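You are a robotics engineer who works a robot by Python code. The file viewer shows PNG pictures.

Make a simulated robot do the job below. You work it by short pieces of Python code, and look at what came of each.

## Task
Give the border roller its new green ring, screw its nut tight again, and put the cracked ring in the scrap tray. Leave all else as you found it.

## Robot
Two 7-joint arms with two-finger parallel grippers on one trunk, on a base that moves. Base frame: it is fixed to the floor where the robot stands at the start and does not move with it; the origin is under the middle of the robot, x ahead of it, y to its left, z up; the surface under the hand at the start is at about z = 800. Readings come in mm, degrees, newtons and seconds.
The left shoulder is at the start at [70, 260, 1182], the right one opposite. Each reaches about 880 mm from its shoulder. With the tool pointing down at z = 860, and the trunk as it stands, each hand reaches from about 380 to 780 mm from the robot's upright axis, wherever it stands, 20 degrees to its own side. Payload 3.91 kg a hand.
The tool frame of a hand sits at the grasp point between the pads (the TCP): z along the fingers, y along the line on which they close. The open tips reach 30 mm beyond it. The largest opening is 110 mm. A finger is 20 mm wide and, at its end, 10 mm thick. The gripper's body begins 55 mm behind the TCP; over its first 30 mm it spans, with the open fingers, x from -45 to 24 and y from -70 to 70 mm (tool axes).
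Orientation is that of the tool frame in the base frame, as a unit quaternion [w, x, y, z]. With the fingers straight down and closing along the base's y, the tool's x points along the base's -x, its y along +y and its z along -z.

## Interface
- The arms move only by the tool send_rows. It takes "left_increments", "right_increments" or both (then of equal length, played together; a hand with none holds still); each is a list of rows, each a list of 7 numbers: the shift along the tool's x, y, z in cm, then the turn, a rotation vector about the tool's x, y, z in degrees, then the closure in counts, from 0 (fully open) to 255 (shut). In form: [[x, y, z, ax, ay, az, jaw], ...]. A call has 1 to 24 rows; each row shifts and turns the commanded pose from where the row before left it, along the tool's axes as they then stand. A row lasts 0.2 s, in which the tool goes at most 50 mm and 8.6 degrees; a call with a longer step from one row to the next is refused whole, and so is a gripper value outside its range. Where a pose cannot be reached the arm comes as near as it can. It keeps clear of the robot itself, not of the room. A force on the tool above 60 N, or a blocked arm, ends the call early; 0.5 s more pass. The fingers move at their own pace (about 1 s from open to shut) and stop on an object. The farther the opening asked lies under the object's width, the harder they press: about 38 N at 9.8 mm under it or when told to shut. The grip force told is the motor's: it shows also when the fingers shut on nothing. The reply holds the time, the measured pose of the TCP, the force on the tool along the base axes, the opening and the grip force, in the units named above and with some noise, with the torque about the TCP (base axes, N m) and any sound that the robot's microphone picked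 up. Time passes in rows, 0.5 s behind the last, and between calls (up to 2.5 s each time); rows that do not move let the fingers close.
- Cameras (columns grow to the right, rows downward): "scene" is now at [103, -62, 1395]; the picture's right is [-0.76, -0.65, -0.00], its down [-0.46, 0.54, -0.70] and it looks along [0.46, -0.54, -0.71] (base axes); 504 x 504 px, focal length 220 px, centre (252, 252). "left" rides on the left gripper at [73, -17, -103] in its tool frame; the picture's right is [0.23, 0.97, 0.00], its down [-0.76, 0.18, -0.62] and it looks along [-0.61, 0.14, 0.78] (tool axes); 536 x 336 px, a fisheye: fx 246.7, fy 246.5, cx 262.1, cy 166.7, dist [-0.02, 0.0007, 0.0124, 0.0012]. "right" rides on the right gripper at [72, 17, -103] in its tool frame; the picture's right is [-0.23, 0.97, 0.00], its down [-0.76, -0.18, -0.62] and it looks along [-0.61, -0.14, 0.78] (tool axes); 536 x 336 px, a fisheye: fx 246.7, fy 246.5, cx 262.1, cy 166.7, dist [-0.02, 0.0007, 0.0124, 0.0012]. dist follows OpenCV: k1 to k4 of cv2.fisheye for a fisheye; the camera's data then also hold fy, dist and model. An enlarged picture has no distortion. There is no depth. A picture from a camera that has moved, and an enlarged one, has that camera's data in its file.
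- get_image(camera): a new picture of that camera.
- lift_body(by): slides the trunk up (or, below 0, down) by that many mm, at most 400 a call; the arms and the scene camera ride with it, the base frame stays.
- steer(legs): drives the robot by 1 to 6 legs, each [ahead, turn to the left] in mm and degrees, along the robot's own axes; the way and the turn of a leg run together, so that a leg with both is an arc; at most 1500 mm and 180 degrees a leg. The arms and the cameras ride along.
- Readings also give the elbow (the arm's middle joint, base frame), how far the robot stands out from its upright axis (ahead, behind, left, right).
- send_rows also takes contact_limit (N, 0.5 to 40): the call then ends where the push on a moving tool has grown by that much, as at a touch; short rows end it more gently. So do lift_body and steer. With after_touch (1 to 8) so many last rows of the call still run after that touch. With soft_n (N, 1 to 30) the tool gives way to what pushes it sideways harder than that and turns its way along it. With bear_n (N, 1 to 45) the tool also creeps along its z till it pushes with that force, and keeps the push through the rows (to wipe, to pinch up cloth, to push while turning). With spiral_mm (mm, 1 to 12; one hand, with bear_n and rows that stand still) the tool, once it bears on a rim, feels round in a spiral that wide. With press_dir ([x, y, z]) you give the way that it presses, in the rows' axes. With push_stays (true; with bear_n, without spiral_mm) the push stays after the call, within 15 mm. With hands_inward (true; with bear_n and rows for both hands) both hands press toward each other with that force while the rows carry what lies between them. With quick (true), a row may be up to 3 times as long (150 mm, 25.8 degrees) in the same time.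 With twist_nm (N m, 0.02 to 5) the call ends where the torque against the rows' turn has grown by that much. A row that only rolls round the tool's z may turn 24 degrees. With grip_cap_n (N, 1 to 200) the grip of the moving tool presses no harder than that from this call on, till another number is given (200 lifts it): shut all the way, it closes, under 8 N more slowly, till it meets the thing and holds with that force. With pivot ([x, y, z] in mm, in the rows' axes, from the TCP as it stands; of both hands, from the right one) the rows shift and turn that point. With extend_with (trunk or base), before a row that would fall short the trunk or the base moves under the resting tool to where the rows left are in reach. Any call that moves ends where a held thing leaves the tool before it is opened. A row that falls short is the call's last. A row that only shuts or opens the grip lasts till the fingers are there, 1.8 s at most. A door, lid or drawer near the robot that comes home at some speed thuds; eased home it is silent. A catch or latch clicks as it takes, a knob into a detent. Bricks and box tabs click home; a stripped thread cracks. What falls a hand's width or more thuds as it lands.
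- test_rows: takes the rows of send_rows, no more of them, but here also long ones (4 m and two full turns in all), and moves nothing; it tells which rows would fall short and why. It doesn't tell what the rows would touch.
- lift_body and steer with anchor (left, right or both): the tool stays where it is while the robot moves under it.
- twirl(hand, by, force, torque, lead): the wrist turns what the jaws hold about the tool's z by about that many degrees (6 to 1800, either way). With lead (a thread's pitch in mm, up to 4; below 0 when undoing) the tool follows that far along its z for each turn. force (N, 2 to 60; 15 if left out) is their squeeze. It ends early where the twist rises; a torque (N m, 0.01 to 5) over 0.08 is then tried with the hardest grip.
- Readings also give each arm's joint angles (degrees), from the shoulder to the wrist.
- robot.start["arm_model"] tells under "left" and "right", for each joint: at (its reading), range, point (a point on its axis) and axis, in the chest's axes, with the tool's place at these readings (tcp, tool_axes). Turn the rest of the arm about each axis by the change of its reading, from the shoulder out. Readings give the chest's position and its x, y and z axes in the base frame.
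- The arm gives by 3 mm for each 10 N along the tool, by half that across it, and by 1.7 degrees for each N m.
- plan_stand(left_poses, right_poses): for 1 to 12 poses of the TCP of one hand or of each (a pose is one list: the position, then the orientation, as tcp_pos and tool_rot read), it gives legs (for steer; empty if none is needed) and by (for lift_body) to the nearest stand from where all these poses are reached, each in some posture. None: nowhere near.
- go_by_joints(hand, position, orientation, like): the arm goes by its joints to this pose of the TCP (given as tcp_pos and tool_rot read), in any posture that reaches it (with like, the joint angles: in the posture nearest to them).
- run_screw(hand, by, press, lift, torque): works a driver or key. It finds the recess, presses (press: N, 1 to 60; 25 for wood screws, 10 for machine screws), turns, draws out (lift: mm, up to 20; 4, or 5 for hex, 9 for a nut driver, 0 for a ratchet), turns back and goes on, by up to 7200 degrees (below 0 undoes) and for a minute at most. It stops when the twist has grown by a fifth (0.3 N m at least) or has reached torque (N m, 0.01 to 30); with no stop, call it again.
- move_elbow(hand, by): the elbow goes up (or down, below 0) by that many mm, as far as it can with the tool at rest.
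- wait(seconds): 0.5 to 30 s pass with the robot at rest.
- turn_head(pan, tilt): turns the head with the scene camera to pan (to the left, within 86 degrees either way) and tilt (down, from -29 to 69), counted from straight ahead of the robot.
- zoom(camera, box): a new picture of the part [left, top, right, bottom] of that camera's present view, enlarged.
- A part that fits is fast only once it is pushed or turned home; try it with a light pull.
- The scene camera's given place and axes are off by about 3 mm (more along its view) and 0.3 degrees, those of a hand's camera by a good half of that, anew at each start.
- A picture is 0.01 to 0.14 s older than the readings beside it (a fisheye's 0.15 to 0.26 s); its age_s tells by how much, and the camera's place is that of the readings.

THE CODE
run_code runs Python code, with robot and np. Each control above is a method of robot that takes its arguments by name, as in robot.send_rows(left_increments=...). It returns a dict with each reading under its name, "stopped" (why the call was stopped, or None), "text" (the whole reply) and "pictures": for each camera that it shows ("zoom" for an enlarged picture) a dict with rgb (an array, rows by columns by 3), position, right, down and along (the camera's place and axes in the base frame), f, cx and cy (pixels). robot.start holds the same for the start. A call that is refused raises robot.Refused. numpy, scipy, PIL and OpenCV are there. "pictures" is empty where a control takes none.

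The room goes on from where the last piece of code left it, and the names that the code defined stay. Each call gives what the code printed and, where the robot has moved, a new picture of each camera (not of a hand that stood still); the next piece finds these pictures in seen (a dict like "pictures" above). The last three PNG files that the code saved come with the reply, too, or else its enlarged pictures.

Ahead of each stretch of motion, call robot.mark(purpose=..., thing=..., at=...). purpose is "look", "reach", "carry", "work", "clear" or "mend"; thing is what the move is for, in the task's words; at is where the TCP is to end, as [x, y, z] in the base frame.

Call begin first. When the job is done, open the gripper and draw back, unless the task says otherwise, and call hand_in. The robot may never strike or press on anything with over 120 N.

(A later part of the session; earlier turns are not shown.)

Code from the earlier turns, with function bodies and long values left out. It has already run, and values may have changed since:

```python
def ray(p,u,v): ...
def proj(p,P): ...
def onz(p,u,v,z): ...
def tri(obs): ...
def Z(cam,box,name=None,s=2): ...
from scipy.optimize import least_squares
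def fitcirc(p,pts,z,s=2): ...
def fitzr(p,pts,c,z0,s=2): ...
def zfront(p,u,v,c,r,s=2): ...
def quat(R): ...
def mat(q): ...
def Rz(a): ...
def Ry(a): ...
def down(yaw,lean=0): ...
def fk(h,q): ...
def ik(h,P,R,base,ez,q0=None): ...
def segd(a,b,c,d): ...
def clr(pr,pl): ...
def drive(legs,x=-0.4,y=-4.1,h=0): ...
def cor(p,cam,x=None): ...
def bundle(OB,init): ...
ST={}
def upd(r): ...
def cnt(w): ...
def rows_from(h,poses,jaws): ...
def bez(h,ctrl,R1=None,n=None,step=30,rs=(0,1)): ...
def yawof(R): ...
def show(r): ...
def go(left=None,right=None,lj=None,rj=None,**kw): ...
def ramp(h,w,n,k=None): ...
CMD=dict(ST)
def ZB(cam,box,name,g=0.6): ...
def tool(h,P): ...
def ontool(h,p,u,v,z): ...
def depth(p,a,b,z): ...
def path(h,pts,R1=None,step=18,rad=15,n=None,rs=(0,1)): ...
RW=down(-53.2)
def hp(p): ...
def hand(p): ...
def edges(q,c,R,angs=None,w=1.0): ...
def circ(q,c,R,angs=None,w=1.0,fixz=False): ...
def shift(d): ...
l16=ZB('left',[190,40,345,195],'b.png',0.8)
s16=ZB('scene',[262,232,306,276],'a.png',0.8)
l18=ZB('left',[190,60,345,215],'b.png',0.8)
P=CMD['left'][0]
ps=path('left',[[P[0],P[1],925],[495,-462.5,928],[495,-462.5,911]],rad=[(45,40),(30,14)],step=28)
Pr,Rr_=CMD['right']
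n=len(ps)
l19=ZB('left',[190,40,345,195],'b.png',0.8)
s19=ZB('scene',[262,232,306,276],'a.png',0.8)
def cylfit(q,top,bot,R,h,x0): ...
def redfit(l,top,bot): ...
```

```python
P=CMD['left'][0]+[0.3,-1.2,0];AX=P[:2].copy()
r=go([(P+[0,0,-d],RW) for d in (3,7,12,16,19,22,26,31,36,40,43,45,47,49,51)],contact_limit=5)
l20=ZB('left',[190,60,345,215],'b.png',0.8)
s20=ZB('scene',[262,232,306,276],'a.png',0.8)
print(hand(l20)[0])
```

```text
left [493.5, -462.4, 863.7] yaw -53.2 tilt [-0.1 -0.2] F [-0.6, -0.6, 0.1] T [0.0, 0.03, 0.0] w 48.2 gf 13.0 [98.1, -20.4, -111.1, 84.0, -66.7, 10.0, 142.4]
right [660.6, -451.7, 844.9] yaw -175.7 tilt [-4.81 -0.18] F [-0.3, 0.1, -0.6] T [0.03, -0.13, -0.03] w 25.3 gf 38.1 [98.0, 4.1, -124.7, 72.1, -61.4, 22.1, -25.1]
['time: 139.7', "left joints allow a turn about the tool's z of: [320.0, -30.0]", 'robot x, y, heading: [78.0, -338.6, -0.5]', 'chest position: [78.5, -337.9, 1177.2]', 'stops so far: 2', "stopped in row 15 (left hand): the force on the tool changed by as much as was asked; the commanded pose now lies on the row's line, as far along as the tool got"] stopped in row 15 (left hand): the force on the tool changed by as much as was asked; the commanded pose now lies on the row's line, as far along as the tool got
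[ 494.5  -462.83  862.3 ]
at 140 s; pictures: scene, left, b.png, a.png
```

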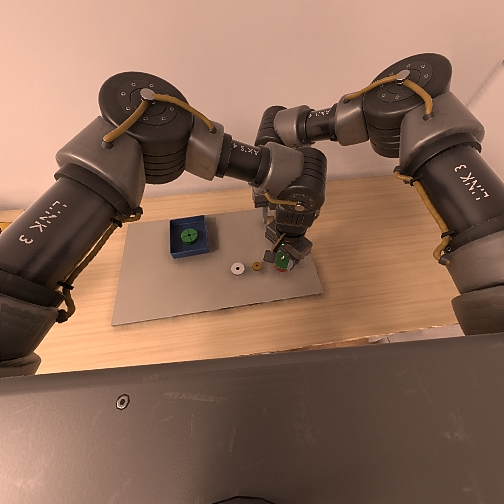

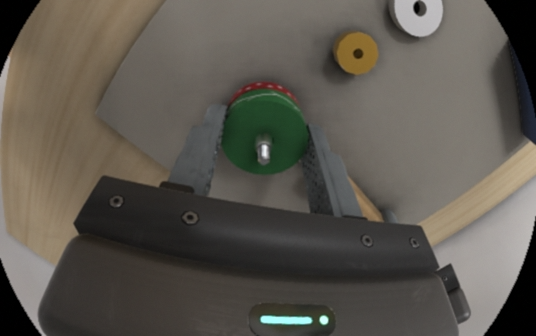

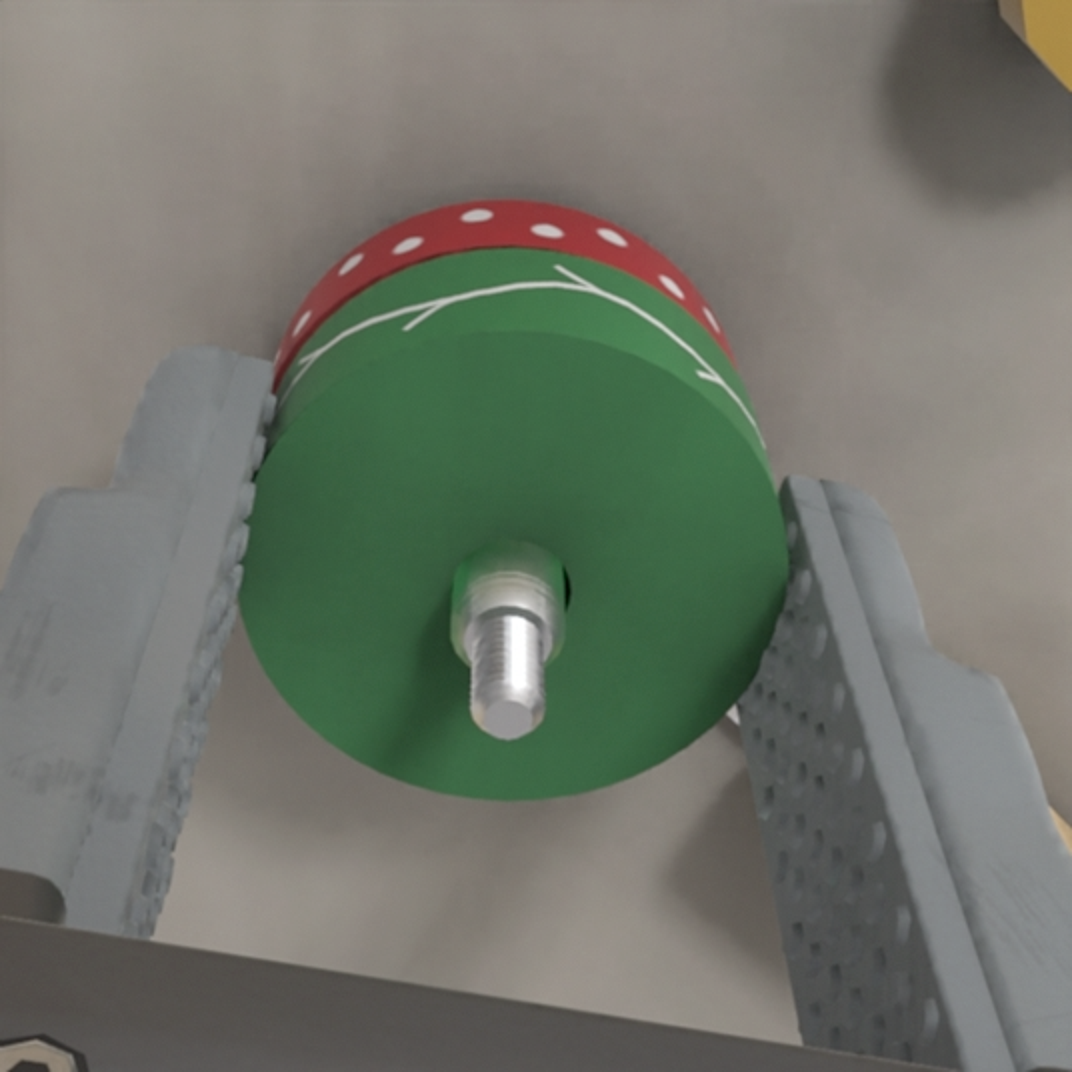

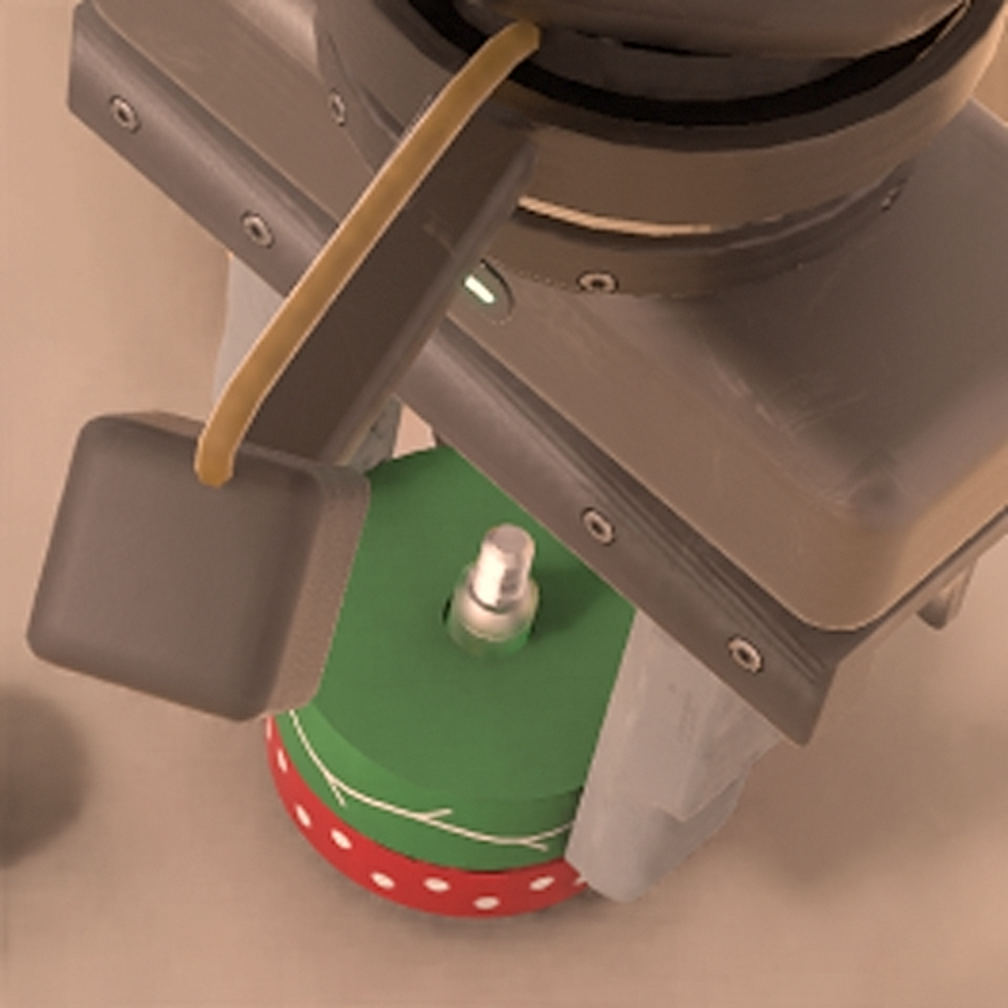

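```python
CMD['left']=(np.array([*AX,863.7]),RW);P=CMD['left'][0];CMD['right']=ST['right']
robot.mark(purpose='clear',thing='new green ring',at=[float(v) for v in P])
r=go([(P,RW)],lj=cnt(59))
robot.mark(purpose='reach',thing='washer',at=[491,-334,843])
ps=path('left',[[P[0],P[1],917],[492.5,-334.7,908],[492.5,-334.7,844.7]],rad=[(20,25),(40,40)],step=20)
r=go(ps,lj=[cnt(59)]*3+ramp('left',52,len(ps)-3,3))
l21=ZB('left',[190,60,345,215],'b.png',0.8);q=hp(l21)
print(hand(l21)[0],circ(q,[-0.4,0,23],19,None,2.5))
```

```text
left [493.5, -461.1, 863.0] yaw -53.2 tilt [-0.1 -0.2] F [0.2, 0.0, 0.2] T [-0.02, 0.0, 0.06] w 59.0 gf 0.1 [98.1, -20.3, -111.1, 84.2, -66.7, 9.9, 142.4]
right [660.6, -451.7, 844.9] yaw -175.7 tilt [-4.81 -0.18] F [0.1, 0.3, 0.0] T [0.01, -0.01, -0.01] w 25.3 gf 37.8 [98.0, 4.2, -124.7, 72.1, -61.4, 22.0, -25.1]
['time: 140.2', "left joints allow a turn about the tool's z of: [320.0, -30.0]", 'robot x, y, heading: [78.0, -338.6, -0.5]', 'chest position: [78.6, -337.8, 1177.3]', 'stops so far: 2'] None
left [490.2, -332.9, 845.9] yaw -53.1 tilt [ 0.15 -0.21] F [-0.6, -0.6, 0.3] T [0.0, -0.01, 0.0] w 52.2 gf 0.1 [96.4, -1.6, -112.6, 107.3, -66.3, -0.7, 145.0]
right [660.6, -451.8, 844.9] yaw -175.7 tilt [-4.81 -0.18] F [-0.8, -1.0, 0.9] T [-0.03, 0.04, -0.02] w 25.3 gf 38.2 [98.1, 4.2, -124.7, 72.2, -61.4, 22.1, -25.0]
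['time: 143.0', "left joints allow a turn about the tool's z of: [330.0, -30.0]", 'robot x, y, heading: [78.0, -338.6, -0.5]', 'chest position: [80.1, -336.5, 1175.7]', 'stops so far: 2'] None
[ 491.77 -332.63  843.8 ] (array([ 3.4 , -0.12, 18.44]), 19.0, 0.277, 60)
at 143 s; pictures: scene, left, b.png
```

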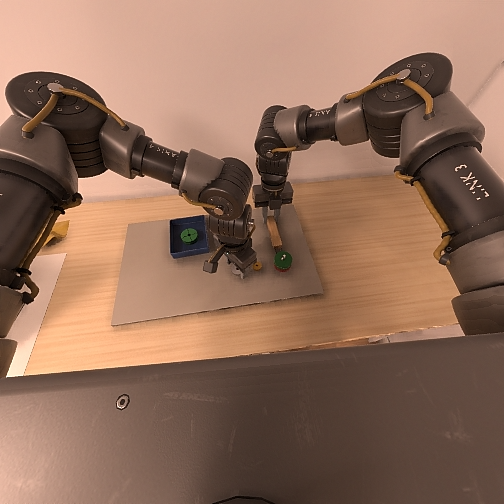

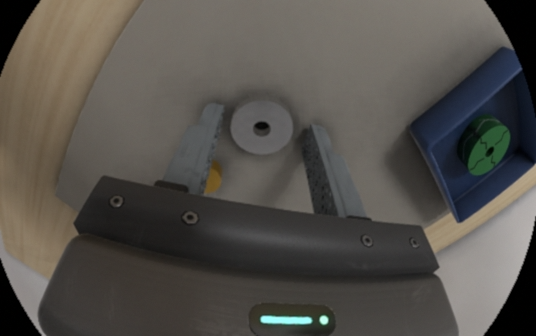

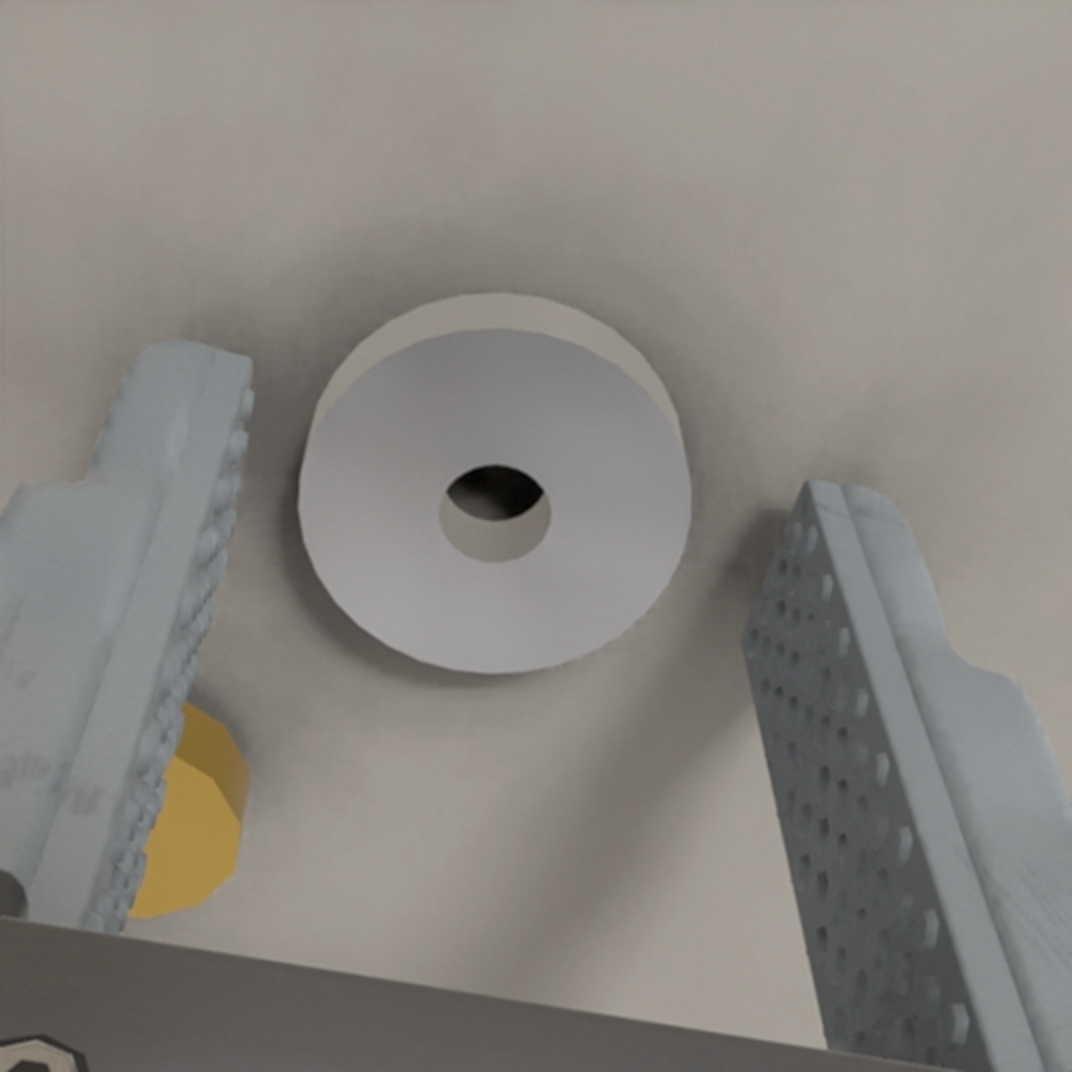

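```python
q=hp(l21);c,_=cylfit(q,[(298,497),(692,497),(495,328),(495,674)],[],19,8,[0,0,24]);w=circ(q,c,19,None,0.6);print(c,w)
c=w[0];assert 22<c[2]<28 and np.abs(c[:2]).max()<4
t=shift([c[0],c[1],c[2]-22.8])
r=go([t],lj=cnt(46))
r=go([t],lj=255,grip_cap_n=15)
l22=ZB('left',[190,60,345,215],'c.png',0.8)
assert 35<r['left_grip_width']<39
P=CMD['left'][0]
robot.mark(purpose='carry',thing='washer',at=[493.5,-463,879])
ps=path('left',[[P[0],P[1],915],[*(AX+[0.3,-0.5]),922],[*(AX+[0.3,-0.5]),907]],rad=[(45,40),(25,13)],step=20)
r=go(ps)
l23=ZB('left',[190,40,345,195],'b.png',0.8)
s23=ZB('scene',[262,232,306,276],'a.png',0.8)
print(hand(l23)[0])
```

```text
[ 0.13 -1.78 27.1 ] (array([-0.08, -1.71, 27.47]), 19.0, 0.04, 88)
left [489.5, -335.9, 842.3] yaw -53.1 tilt [ 0.05 -0.15] F [0.2, 1.1, 3.5] T [0.04, 0.06, 0.01] w 48.0 gf 0.1 [95.9, -2.0, -112.8, 106.9, -66.2, -0.9, 144.9]
right [660.6, -451.7, 844.9] yaw -175.6 tilt [-4.81 -0.18] F [0.4, -0.5, 0.6] T [-0.01, -0.11, -0.02] w 25.3 gf 38.1 [98.1, 4.1, -124.7, 72.1, -61.4, 22.1, -25.1]
['time: 144.1', "left joints allow a turn about the tool's z of: [330.0, -30.0]", 'robot x, y, heading: [78.0, -338.6, -0.5]', 'chest position: [79.9, -336.5, 1175.7]', 'stops so far: 2'] None
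left [489.8, -336.1, 842.3] yaw -53.1 tilt [ 0.05 -0.15] F [1.6, 0.4, 3.9] T [-0.06, 0.06, 0.01] w 36.9 gf 13.7 [96.0, -2.1, -112.8, 106.8, -66.3, -0.9, 145.0]
right [660.6, -451.7, 844.9] yaw -175.6 tilt [-4.81 -0.18] F [0.1, -0.3, 0.3] T [-0.03, 0.12, 0.02] w 25.3 gf 38.1 [98.1, 4.1, -124.7, 72.2, -61.4, 22.1, -25.1]
['time: 144.9', "left joints allow a turn about the tool's z of: [330.0, -30.0]", 'robot x, y, heading: [78.0, -338.6, -0.5]', 'chest position: [80.1, -336.6, 1175.7]', 'stops so far: 2'] None
left [493.6, -463.9, 905.2] yaw -53.1 tilt [ 0.05 -0.15] F [0.0, 0.2, -1.1] T [0.02, -0.01, 0.01] w 36.6 gf 13.8 [102.3, -19.4, -106.7, 85.9, -70.0, 13.0, 143.2]
right [660.7, -451.9, 844.9] yaw -175.7 tilt [-4.81 -0.18] F [-0.1, 0.4, 0.2] T [-0.03, 0.05, -0.04] w 25.3 gf 37.5 [98.0, 4.2, -124.7, 72.1, -61.4, 22.0, -25.1]
['time: 147.4', "left joints allow a turn about the tool's z of: [90.0, -30.0]", 'robot x, y, heading: [78.0, -338.6, -0.5]', 'chest position: [80.6, -337.3, 1175.7]', 'stops so far: 2'] None
[ 493.73 -462.14  905.19]
at 147 s; pictures: scene, left, c.png, b.png, a.png
```

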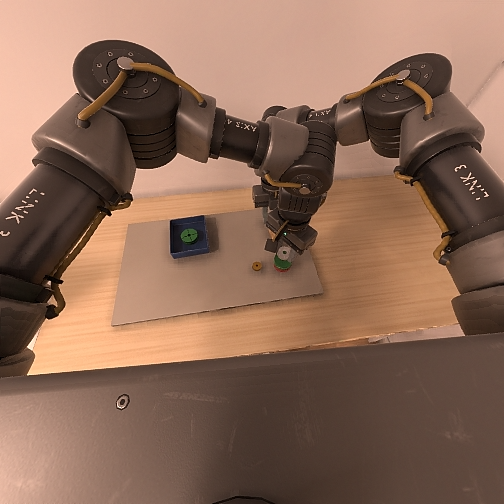

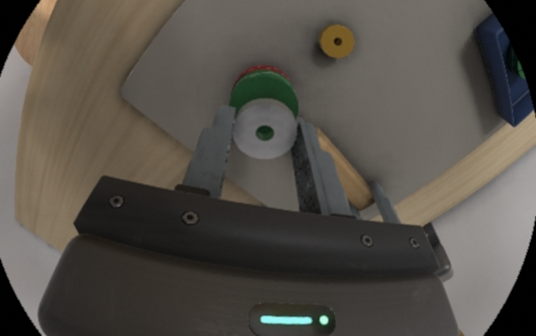

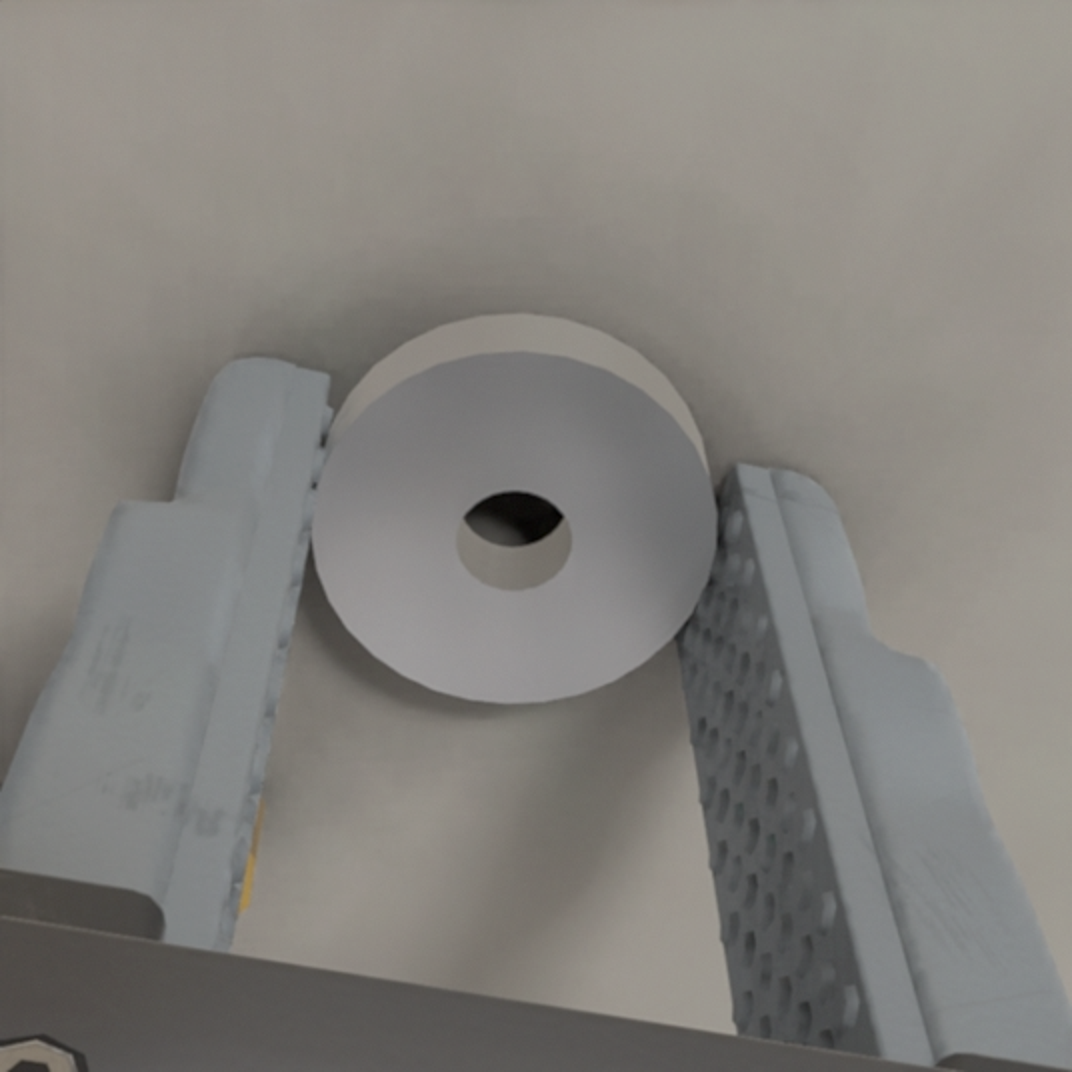

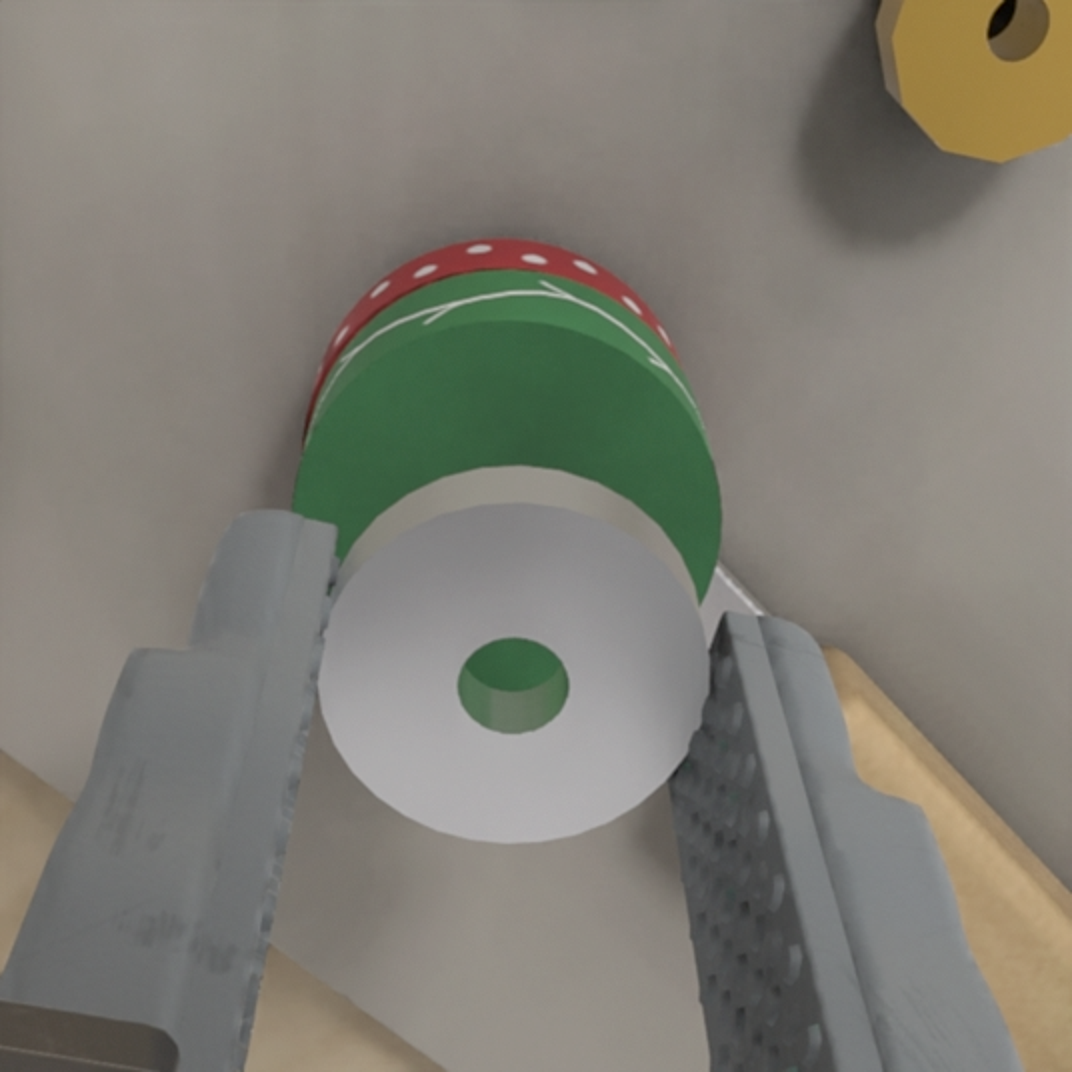

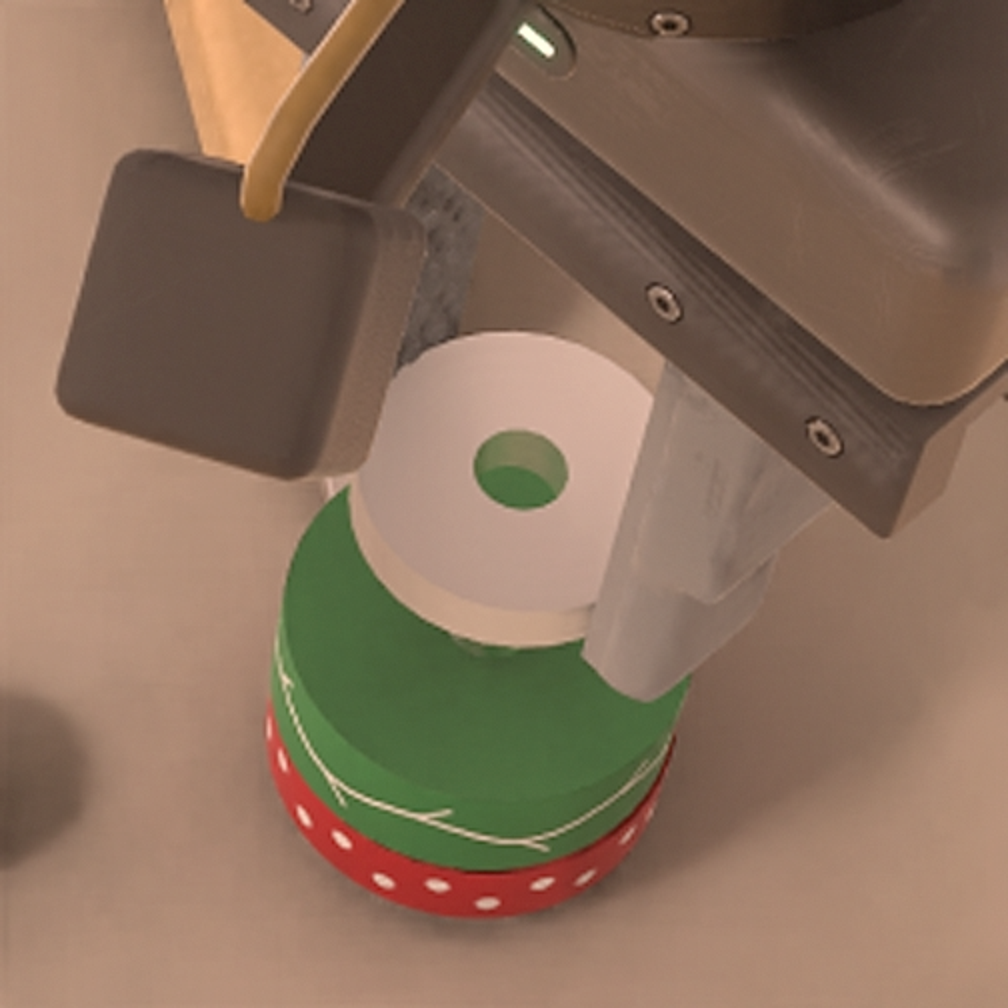

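```python
def greenfit(l,top):
    q=hp(l);c,_=cylfit(q,top,[],25,18,[0,0,55])
    T=edges(q,c,25,np.r_[-112:-95:2,67:95:2,-60:40:4],0.6)*2
    c=cylfit(q,T,[],25,18,c)[0]
    B=edges(q,c+[0,0,30],25,np.r_[-70:40:3],1.2)
    Pb=np.array([onz(q,*e,c[2]+30)[:2] for e in B]);cr=least_squares(lambda x:np.linalg.norm(Pb-x,axis=1)-25,c[:2],loss='cauchy',f_scale=.15).x
    return c,cr
q=hp(l23);c,_=cylfit(q,[(319,675),(708,675),(513,503),(513,843)],[],19,8,[0,0,22]);w=circ(q,c,19,np.r_[-60:60:3,120:240:3],0.6);print(w)
gc,rc=greenfit(l23,[(293,510),(722,520),(508,321),(702,602)]);print(gc,rc)
d=(gc[:2]+rc)/2-w[0][:2];dz=gc[2]-w[0][2];print('move tool',d,'base',RW[:2,:2]@d,dz)
p=cor(s23,'scene');gs=fitcirc(p,[(281,610),(350,488),(490,799),(690,683),(315,712)],846.4);print(gs,gs[0][:2]-onz(p,521/2,469.5/2,846.4+dz)[:2])
```

```text
(array([ 0.6 , -0.02, 21.95]), 19.0, 0.039, 78)
[-0.66 -0.23 57.38] [-0.56 -0.84]
move tool [-1.21 -0.51] base [ 0.32 -1.28] 35.431567876893446
(array([ 492.49, -462.78,   24.87]), np.float64(0.4529208278102246)) [ 0.23 -0.69]
at 147 s; pictures: none, as the robot has not moved
```

```python
P=CMD['left'][0]+[0.3,-0.8,0];AX=P[:2].copy()
r=go([(P+[0,0,-d],RW) for d in (3,7,12,16,19,22,24,26,28,30,32)],contact_limit=5)
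l24=ZB('left',[190,60,345,215],'b.png',0.8)
s24=ZB('scene',[262,232,306,276],'a.png',0.8)
print(hand(l24)[0])
```

```text
left [493.6, -466.6, 877.1] yaw -53.2 tilt [0. 0.] F [-0.7, -0.3, 1.3] T [-0.01, 0.04, -0.01] w 36.6 gf 13.1 [99.0, -20.3, -108.9, 84.1, -68.8, 10.6, 142.3]
right [660.7, -451.8, 844.9] yaw -175.8 tilt [-4.8  -0.29] F [1.4, -0.5, 0.7] T [0.02, -0.02, 0.09] w 25.3 gf 37.4 [98.0, 4.1, -124.8, 72.1, -61.4, 22.1, -25.2]
['time: 150.3', "left joints allow a turn about the tool's z of: [320.0, -30.0]", 'robot x, y, heading: [78.0, -338.6, -0.5]', 'chest position: [80.6, -337.3, 1175.7]', 'stops so far: 2', "stopped in row 11 (left hand): the force on the tool changed by as much as was asked; the commanded pose now lies on the row's line, as far along as the tool got"] stopped in row 11 (left hand): the force on the tool changed by as much as was asked; the commanded pose now lies on the row's line, as far along as the tool got
[ 494.   -465.52  877.29]
at 150 s; pictures: scene, left, b.png, a.png
```

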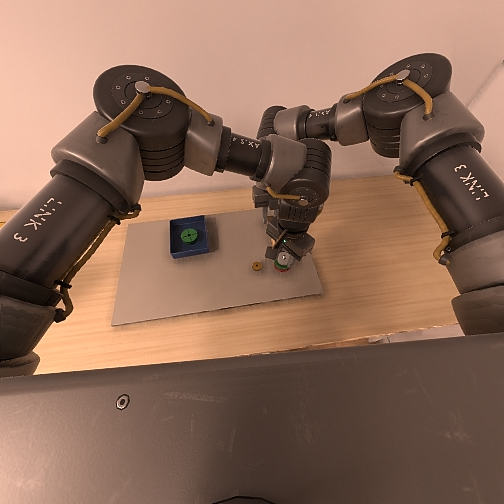

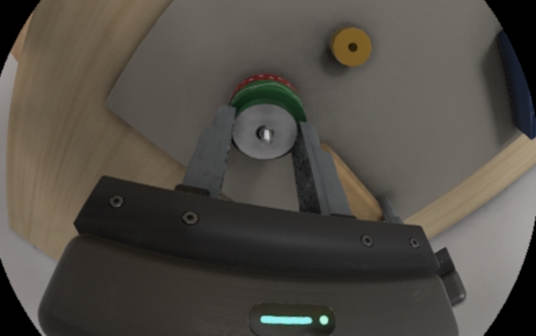

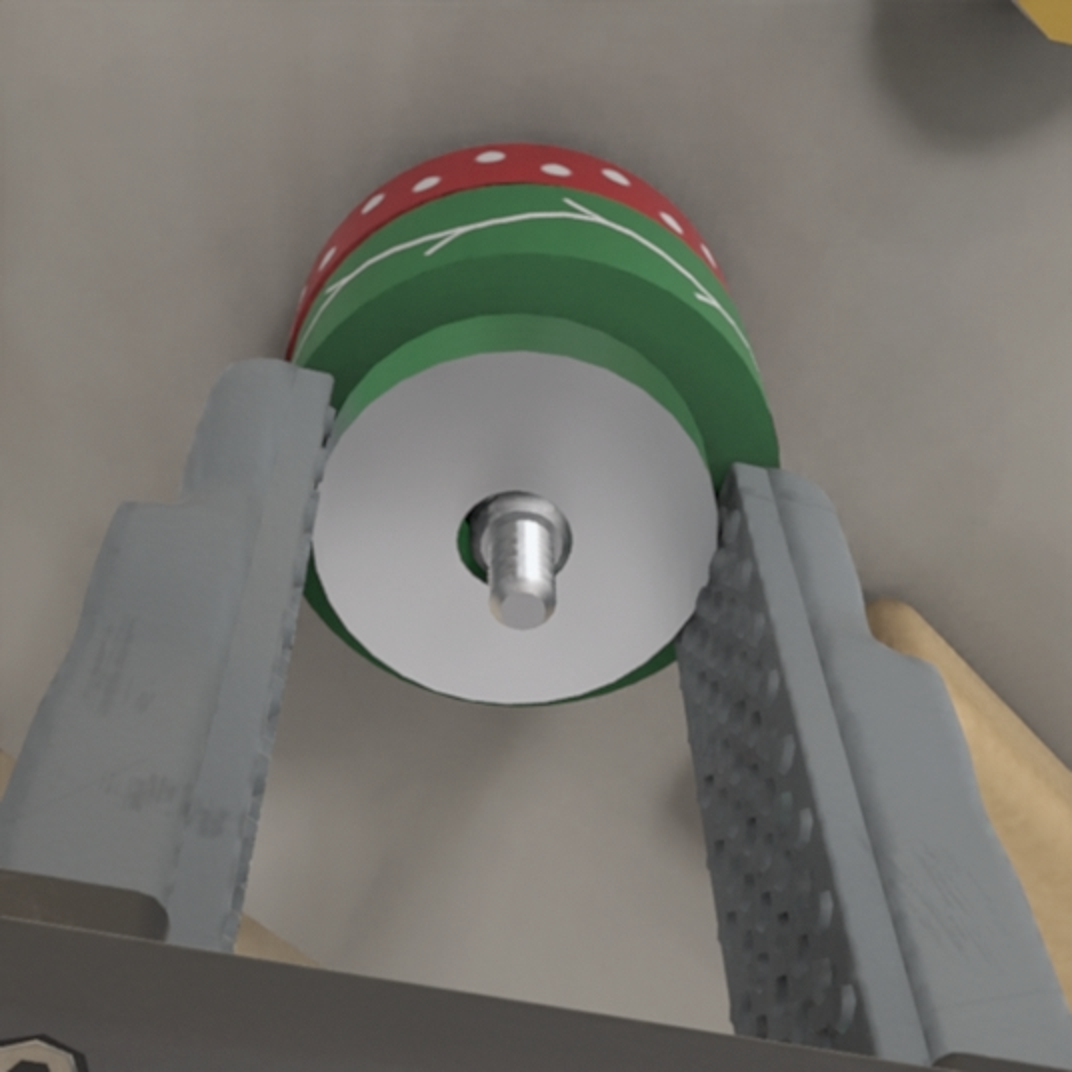

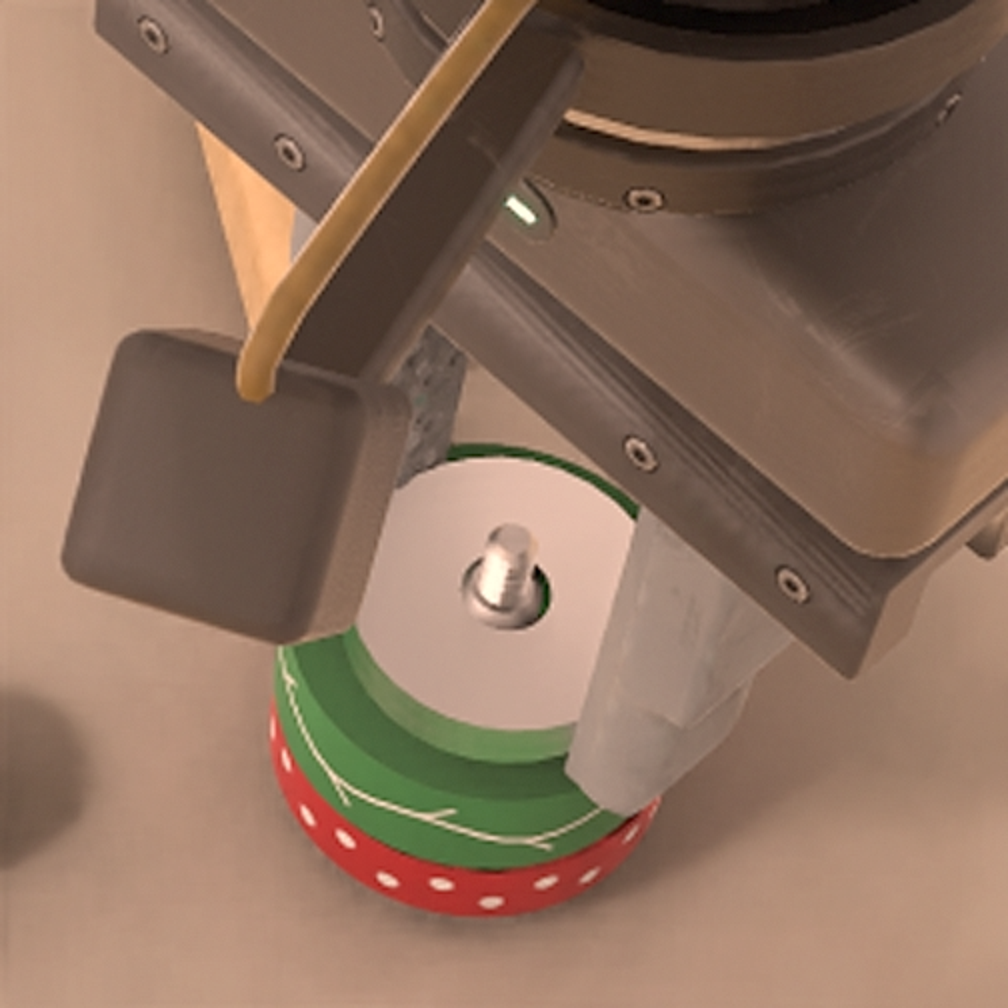

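```python
print(AX)
CMD['left']=(np.array([*AX,877.6]),RW);P=CMD['left'][0];CMD['right']=ST['right']
robot.mark(purpose='clear',thing='washer',at=[float(v) for v in P])
r=go([(P,RW)],lj=cnt(46))
l25=ZB('left',[190,60,345,215],'a.png',0.8)
robot.mark(purpose='reach',thing='nut',at=[492.5,-390,847])
ps=path('left',[[P[0],P[1],915],[494,-390,910],[494,-390,848.5]],rad=[(15,20),(25,25)],step=17)
r=go(ps,lj=[cnt(46)]*3+ramp('left',38,len(ps)-3,2))
l26=ZB('left',[205,80,335,210],'b.png',0.8)
s26=ZB('scene',[270,244,298,272],'c.png',1.0)
print(hand(l26)[0])
```

```text
[ 495.9 -465. ]
left [493.6, -466.8, 877.2] yaw -53.2 tilt [0. 0.] F [-0.4, -0.5, 1.7] T [0.04, 0.01, -0.01] w 45.9 gf 0.2 [99.0, -20.3, -108.9, 84.1, -68.8, 10.6, 142.3]
right [660.7, -451.8, 844.9] yaw -175.8 tilt [-4.8  -0.29] F [1.1, 0.4, 0.8] T [-0.01, 0.02, 0.12] w 25.3 gf 38.2 [98.0, 4.1, -124.8, 72.1, -61.4, 22.1, -25.2]
['time: 151.1', "left joints allow a turn about the tool's z of: [320.0, -30.0]", 'robot x, y, heading: [78.0, -338.6, -0.5]', 'chest position: [80.6, -337.3, 1175.7]', 'stops so far: 2'] None
left [493.2, -389.0, 849.4] yaw -53.2 tilt [ 0.1  -0.05] F [0.3, 0.6, -0.6] T [-0.02, 0.02, -0.03] w 37.7 gf 0.1 [95.6, -9.3, -110.6, 97.9, -68.0, 2.5, 144.0]
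right [660.7, -451.8, 844.9] yaw -175.9 tilt [-4.8  -0.29] F [-0.3, 0.3, -0.1] T [0.01, -0.04, 0.09] w 25.3 gf 38.0 [98.0, 4.1, -124.8, 72.1, -61.4, 22.1, -25.2]
['time: 153.5', "left joints allow a turn about the tool's z of: [230.0, -30.0]", 'robot x, y, heading: [78.0, -338.6, -0.5]', 'chest position: [80.7, -337.4, 1176.0]', 'stops so far: 2'] None
[ 493.54 -387.2   848.43]
at 153 s; pictures: scene, left, a.png, b.png, c.png
```

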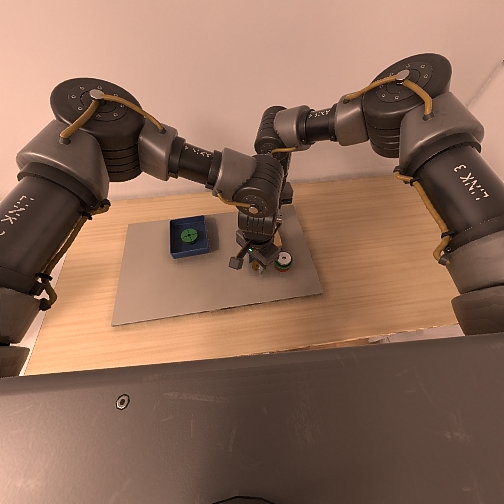

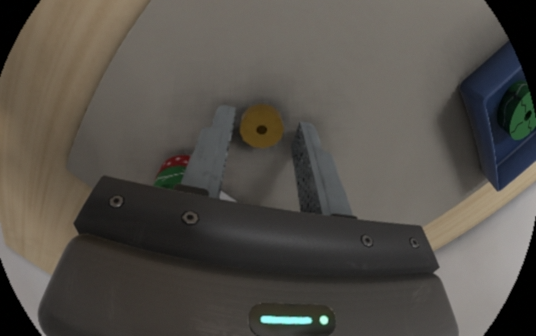

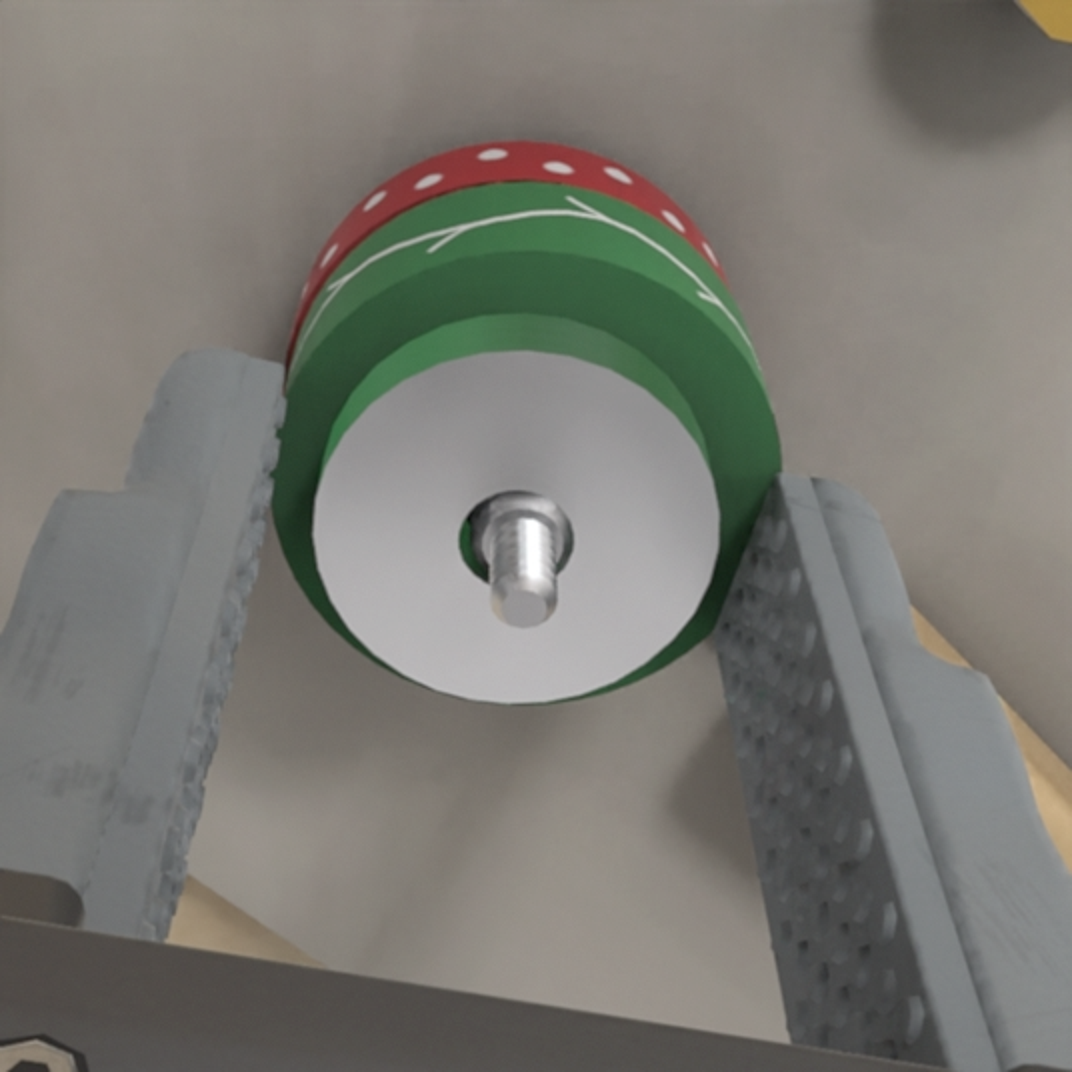

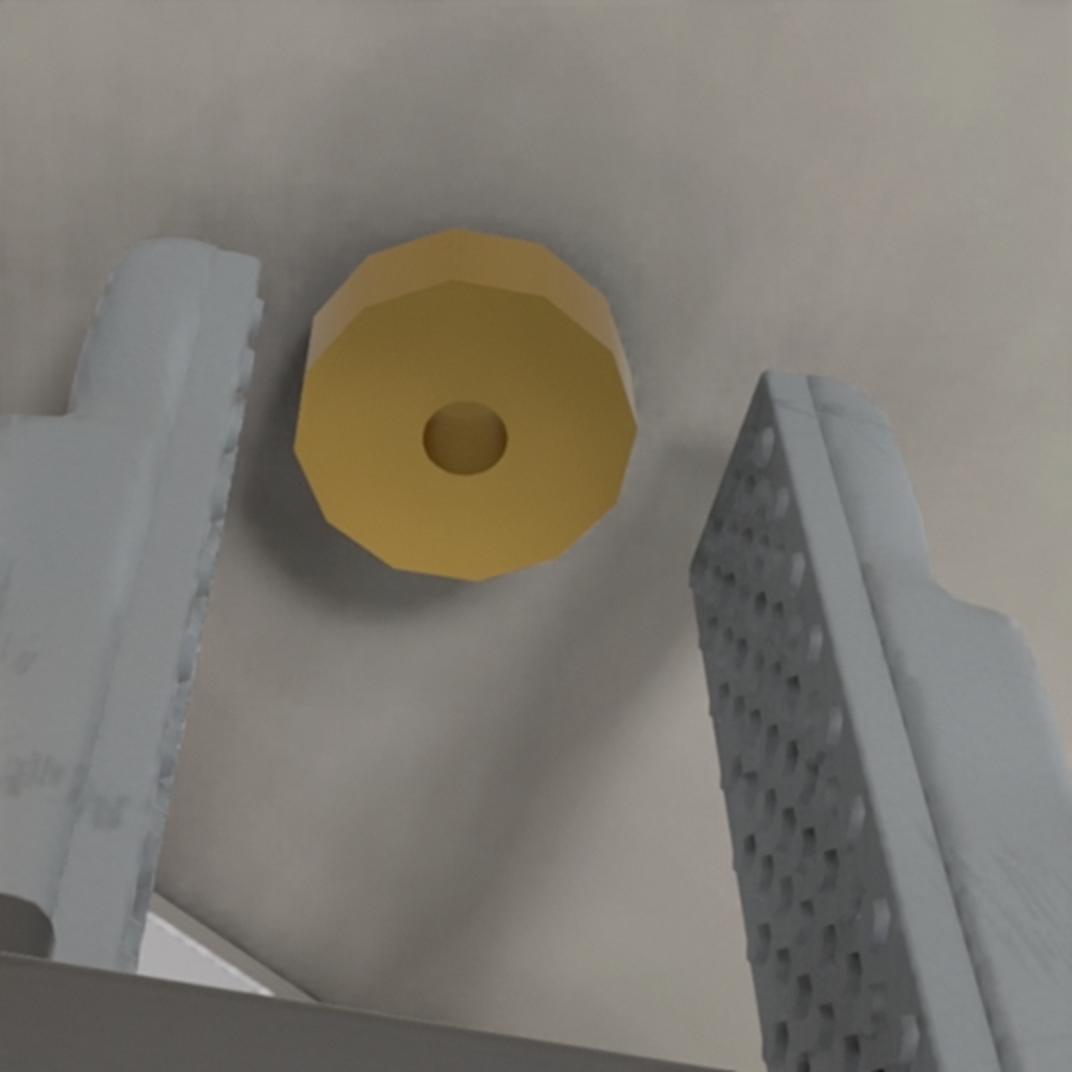

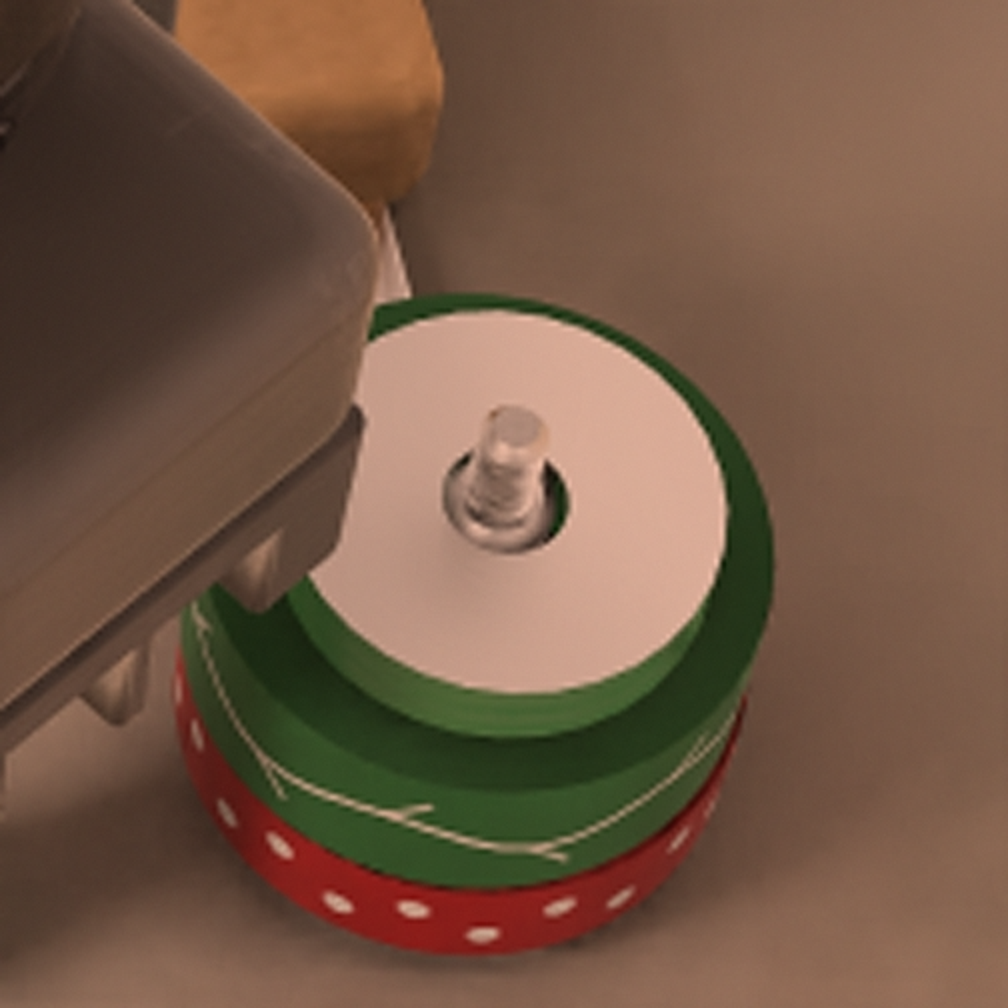

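```python
q=hp(l26);c,e=cylfit(q,[(454,280),(546,296),(612,349),(638,428),(618,502),(559,559),(476,581),(393,568),(327,521),(294,447),(308,368),(365,307)],[],13.5,9,[0,0,23]);print(c,e)
assert 20<c[2]<28 and np.abs(c[:2]).max()<4
t=shift([(c[0]-0.5)*0.8,c[1]*0.7,(c[2]-21)*0.85])
r=go([t],lj=cnt(33))
r=go([t],lj=255,grip_cap_n=15)
l27=ZB('left',[205,80,335,210],'c.png',0.8)
assert 24<r['left_grip_width']<28
P=CMD['left'][0]
robot.mark(purpose='carry',thing='nut',at=[493.5,-464,894])
ps=path('left',[[P[0],P[1],920],[495.6,-464.3,925],[495.6,-464.3,909]],rad=[(30,25),(22,13)],step=16)
Pr,Rr_=CMD['right'];n=len(ps)
r=go(ps,[(Pr+[0,0,-2.5*min(1,(i+1)/3)],Rr_) for i in range(n)])
l28=ZB('left',[205,55,325,175],'b.png',0.8)
s28=ZB('scene',[266,238,302,274],'a.png',0.8)
print(hand(l28)[0])
```

```text
[-0.22 -1.77 26.7 ] 0.02
left [493.3, -391.0, 844.3] yaw -53.2 tilt [ 0.1  -0.05] F [-0.5, -0.2, 0.8] T [-0.02, 0.0, -0.02] w 33.1 gf 0.2 [95.0, -9.7, -110.9, 97.3, -67.8, 2.1, 143.8]
right [660.7, -451.8, 844.9] yaw -175.9 tilt [-4.8  -0.29] F [0.0, 0.5, 0.5] T [-0.04, 0.02, 0.11] w 25.3 gf 38.2 [98.0, 4.1, -124.8, 72.1, -61.4, 22.1, -25.2]
['time: 154.3', "left joints allow a turn about the tool's z of: [220.0, -30.0]", 'robot x, y, heading: [78.0, -338.6, -0.5]', 'chest position: [80.6, -337.4, 1176.0]', 'stops so far: 2'] None
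left [493.7, -390.5, 844.2] yaw -53.3 tilt [ 0.1  -0.05] F [-0.6, -0.3, 0.4] T [0.0, 0.01, 0.01] w 25.8 gf 14.8 [95.0, -9.6, -110.9, 97.3, -67.8, 2.1, 143.7]
right [660.7, -451.8, 844.9] yaw -175.9 tilt [-4.8  -0.29] F [-0.1, -1.0, 1.2] T [0.02, -0.06, 0.08] w 25.3 gf 38.0 [98.0, 4.1, -124.8, 72.0, -61.4, 22.1, -25.2]
['time: 155.5', "left joints allow a turn about the tool's z of: [220.0, -30.0]", 'robot x, y, heading: [78.0, -338.6, -0.5]', 'chest position: [80.6, -337.3, 1176.0]', 'stops so far: 2'] None
left [493.7, -463.1, 908.5] yaw -53.3 tilt [ 0.1  -0.05] F [-0.3, -0.1, -0.7] T [0.0, 0.0, 0.02] w 25.8 gf 14.0 [102.1, -19.1, -105.5, 85.7, -71.3, 12.7, 142.8]
right [660.7, -451.8, 844.9] yaw -175.9 tilt [-4.8  -0.29] F [0.6, -0.5, 5.1] T [0.01, 0.11, 0.09] w 25.3 gf 38.1 [98.1, 4.1, -124.8, 72.0, -61.4, 22.2, -25.2]
['time: 157.8', "left joints allow a turn about the tool's z of: [100.0, -30.0]", "right joints allow a turn about the tool's z of: [210.0, -160.0]", 'robot x, y, heading: [78.0, -338.6, -0.5]', 'chest position: [79.7, -336.6, 1176.1]', 'stops so far: 2'] None
[ 494.38 -462.93  906.91]
at 158 s; pictures: scene, left, c.png, b.png, a.png
```

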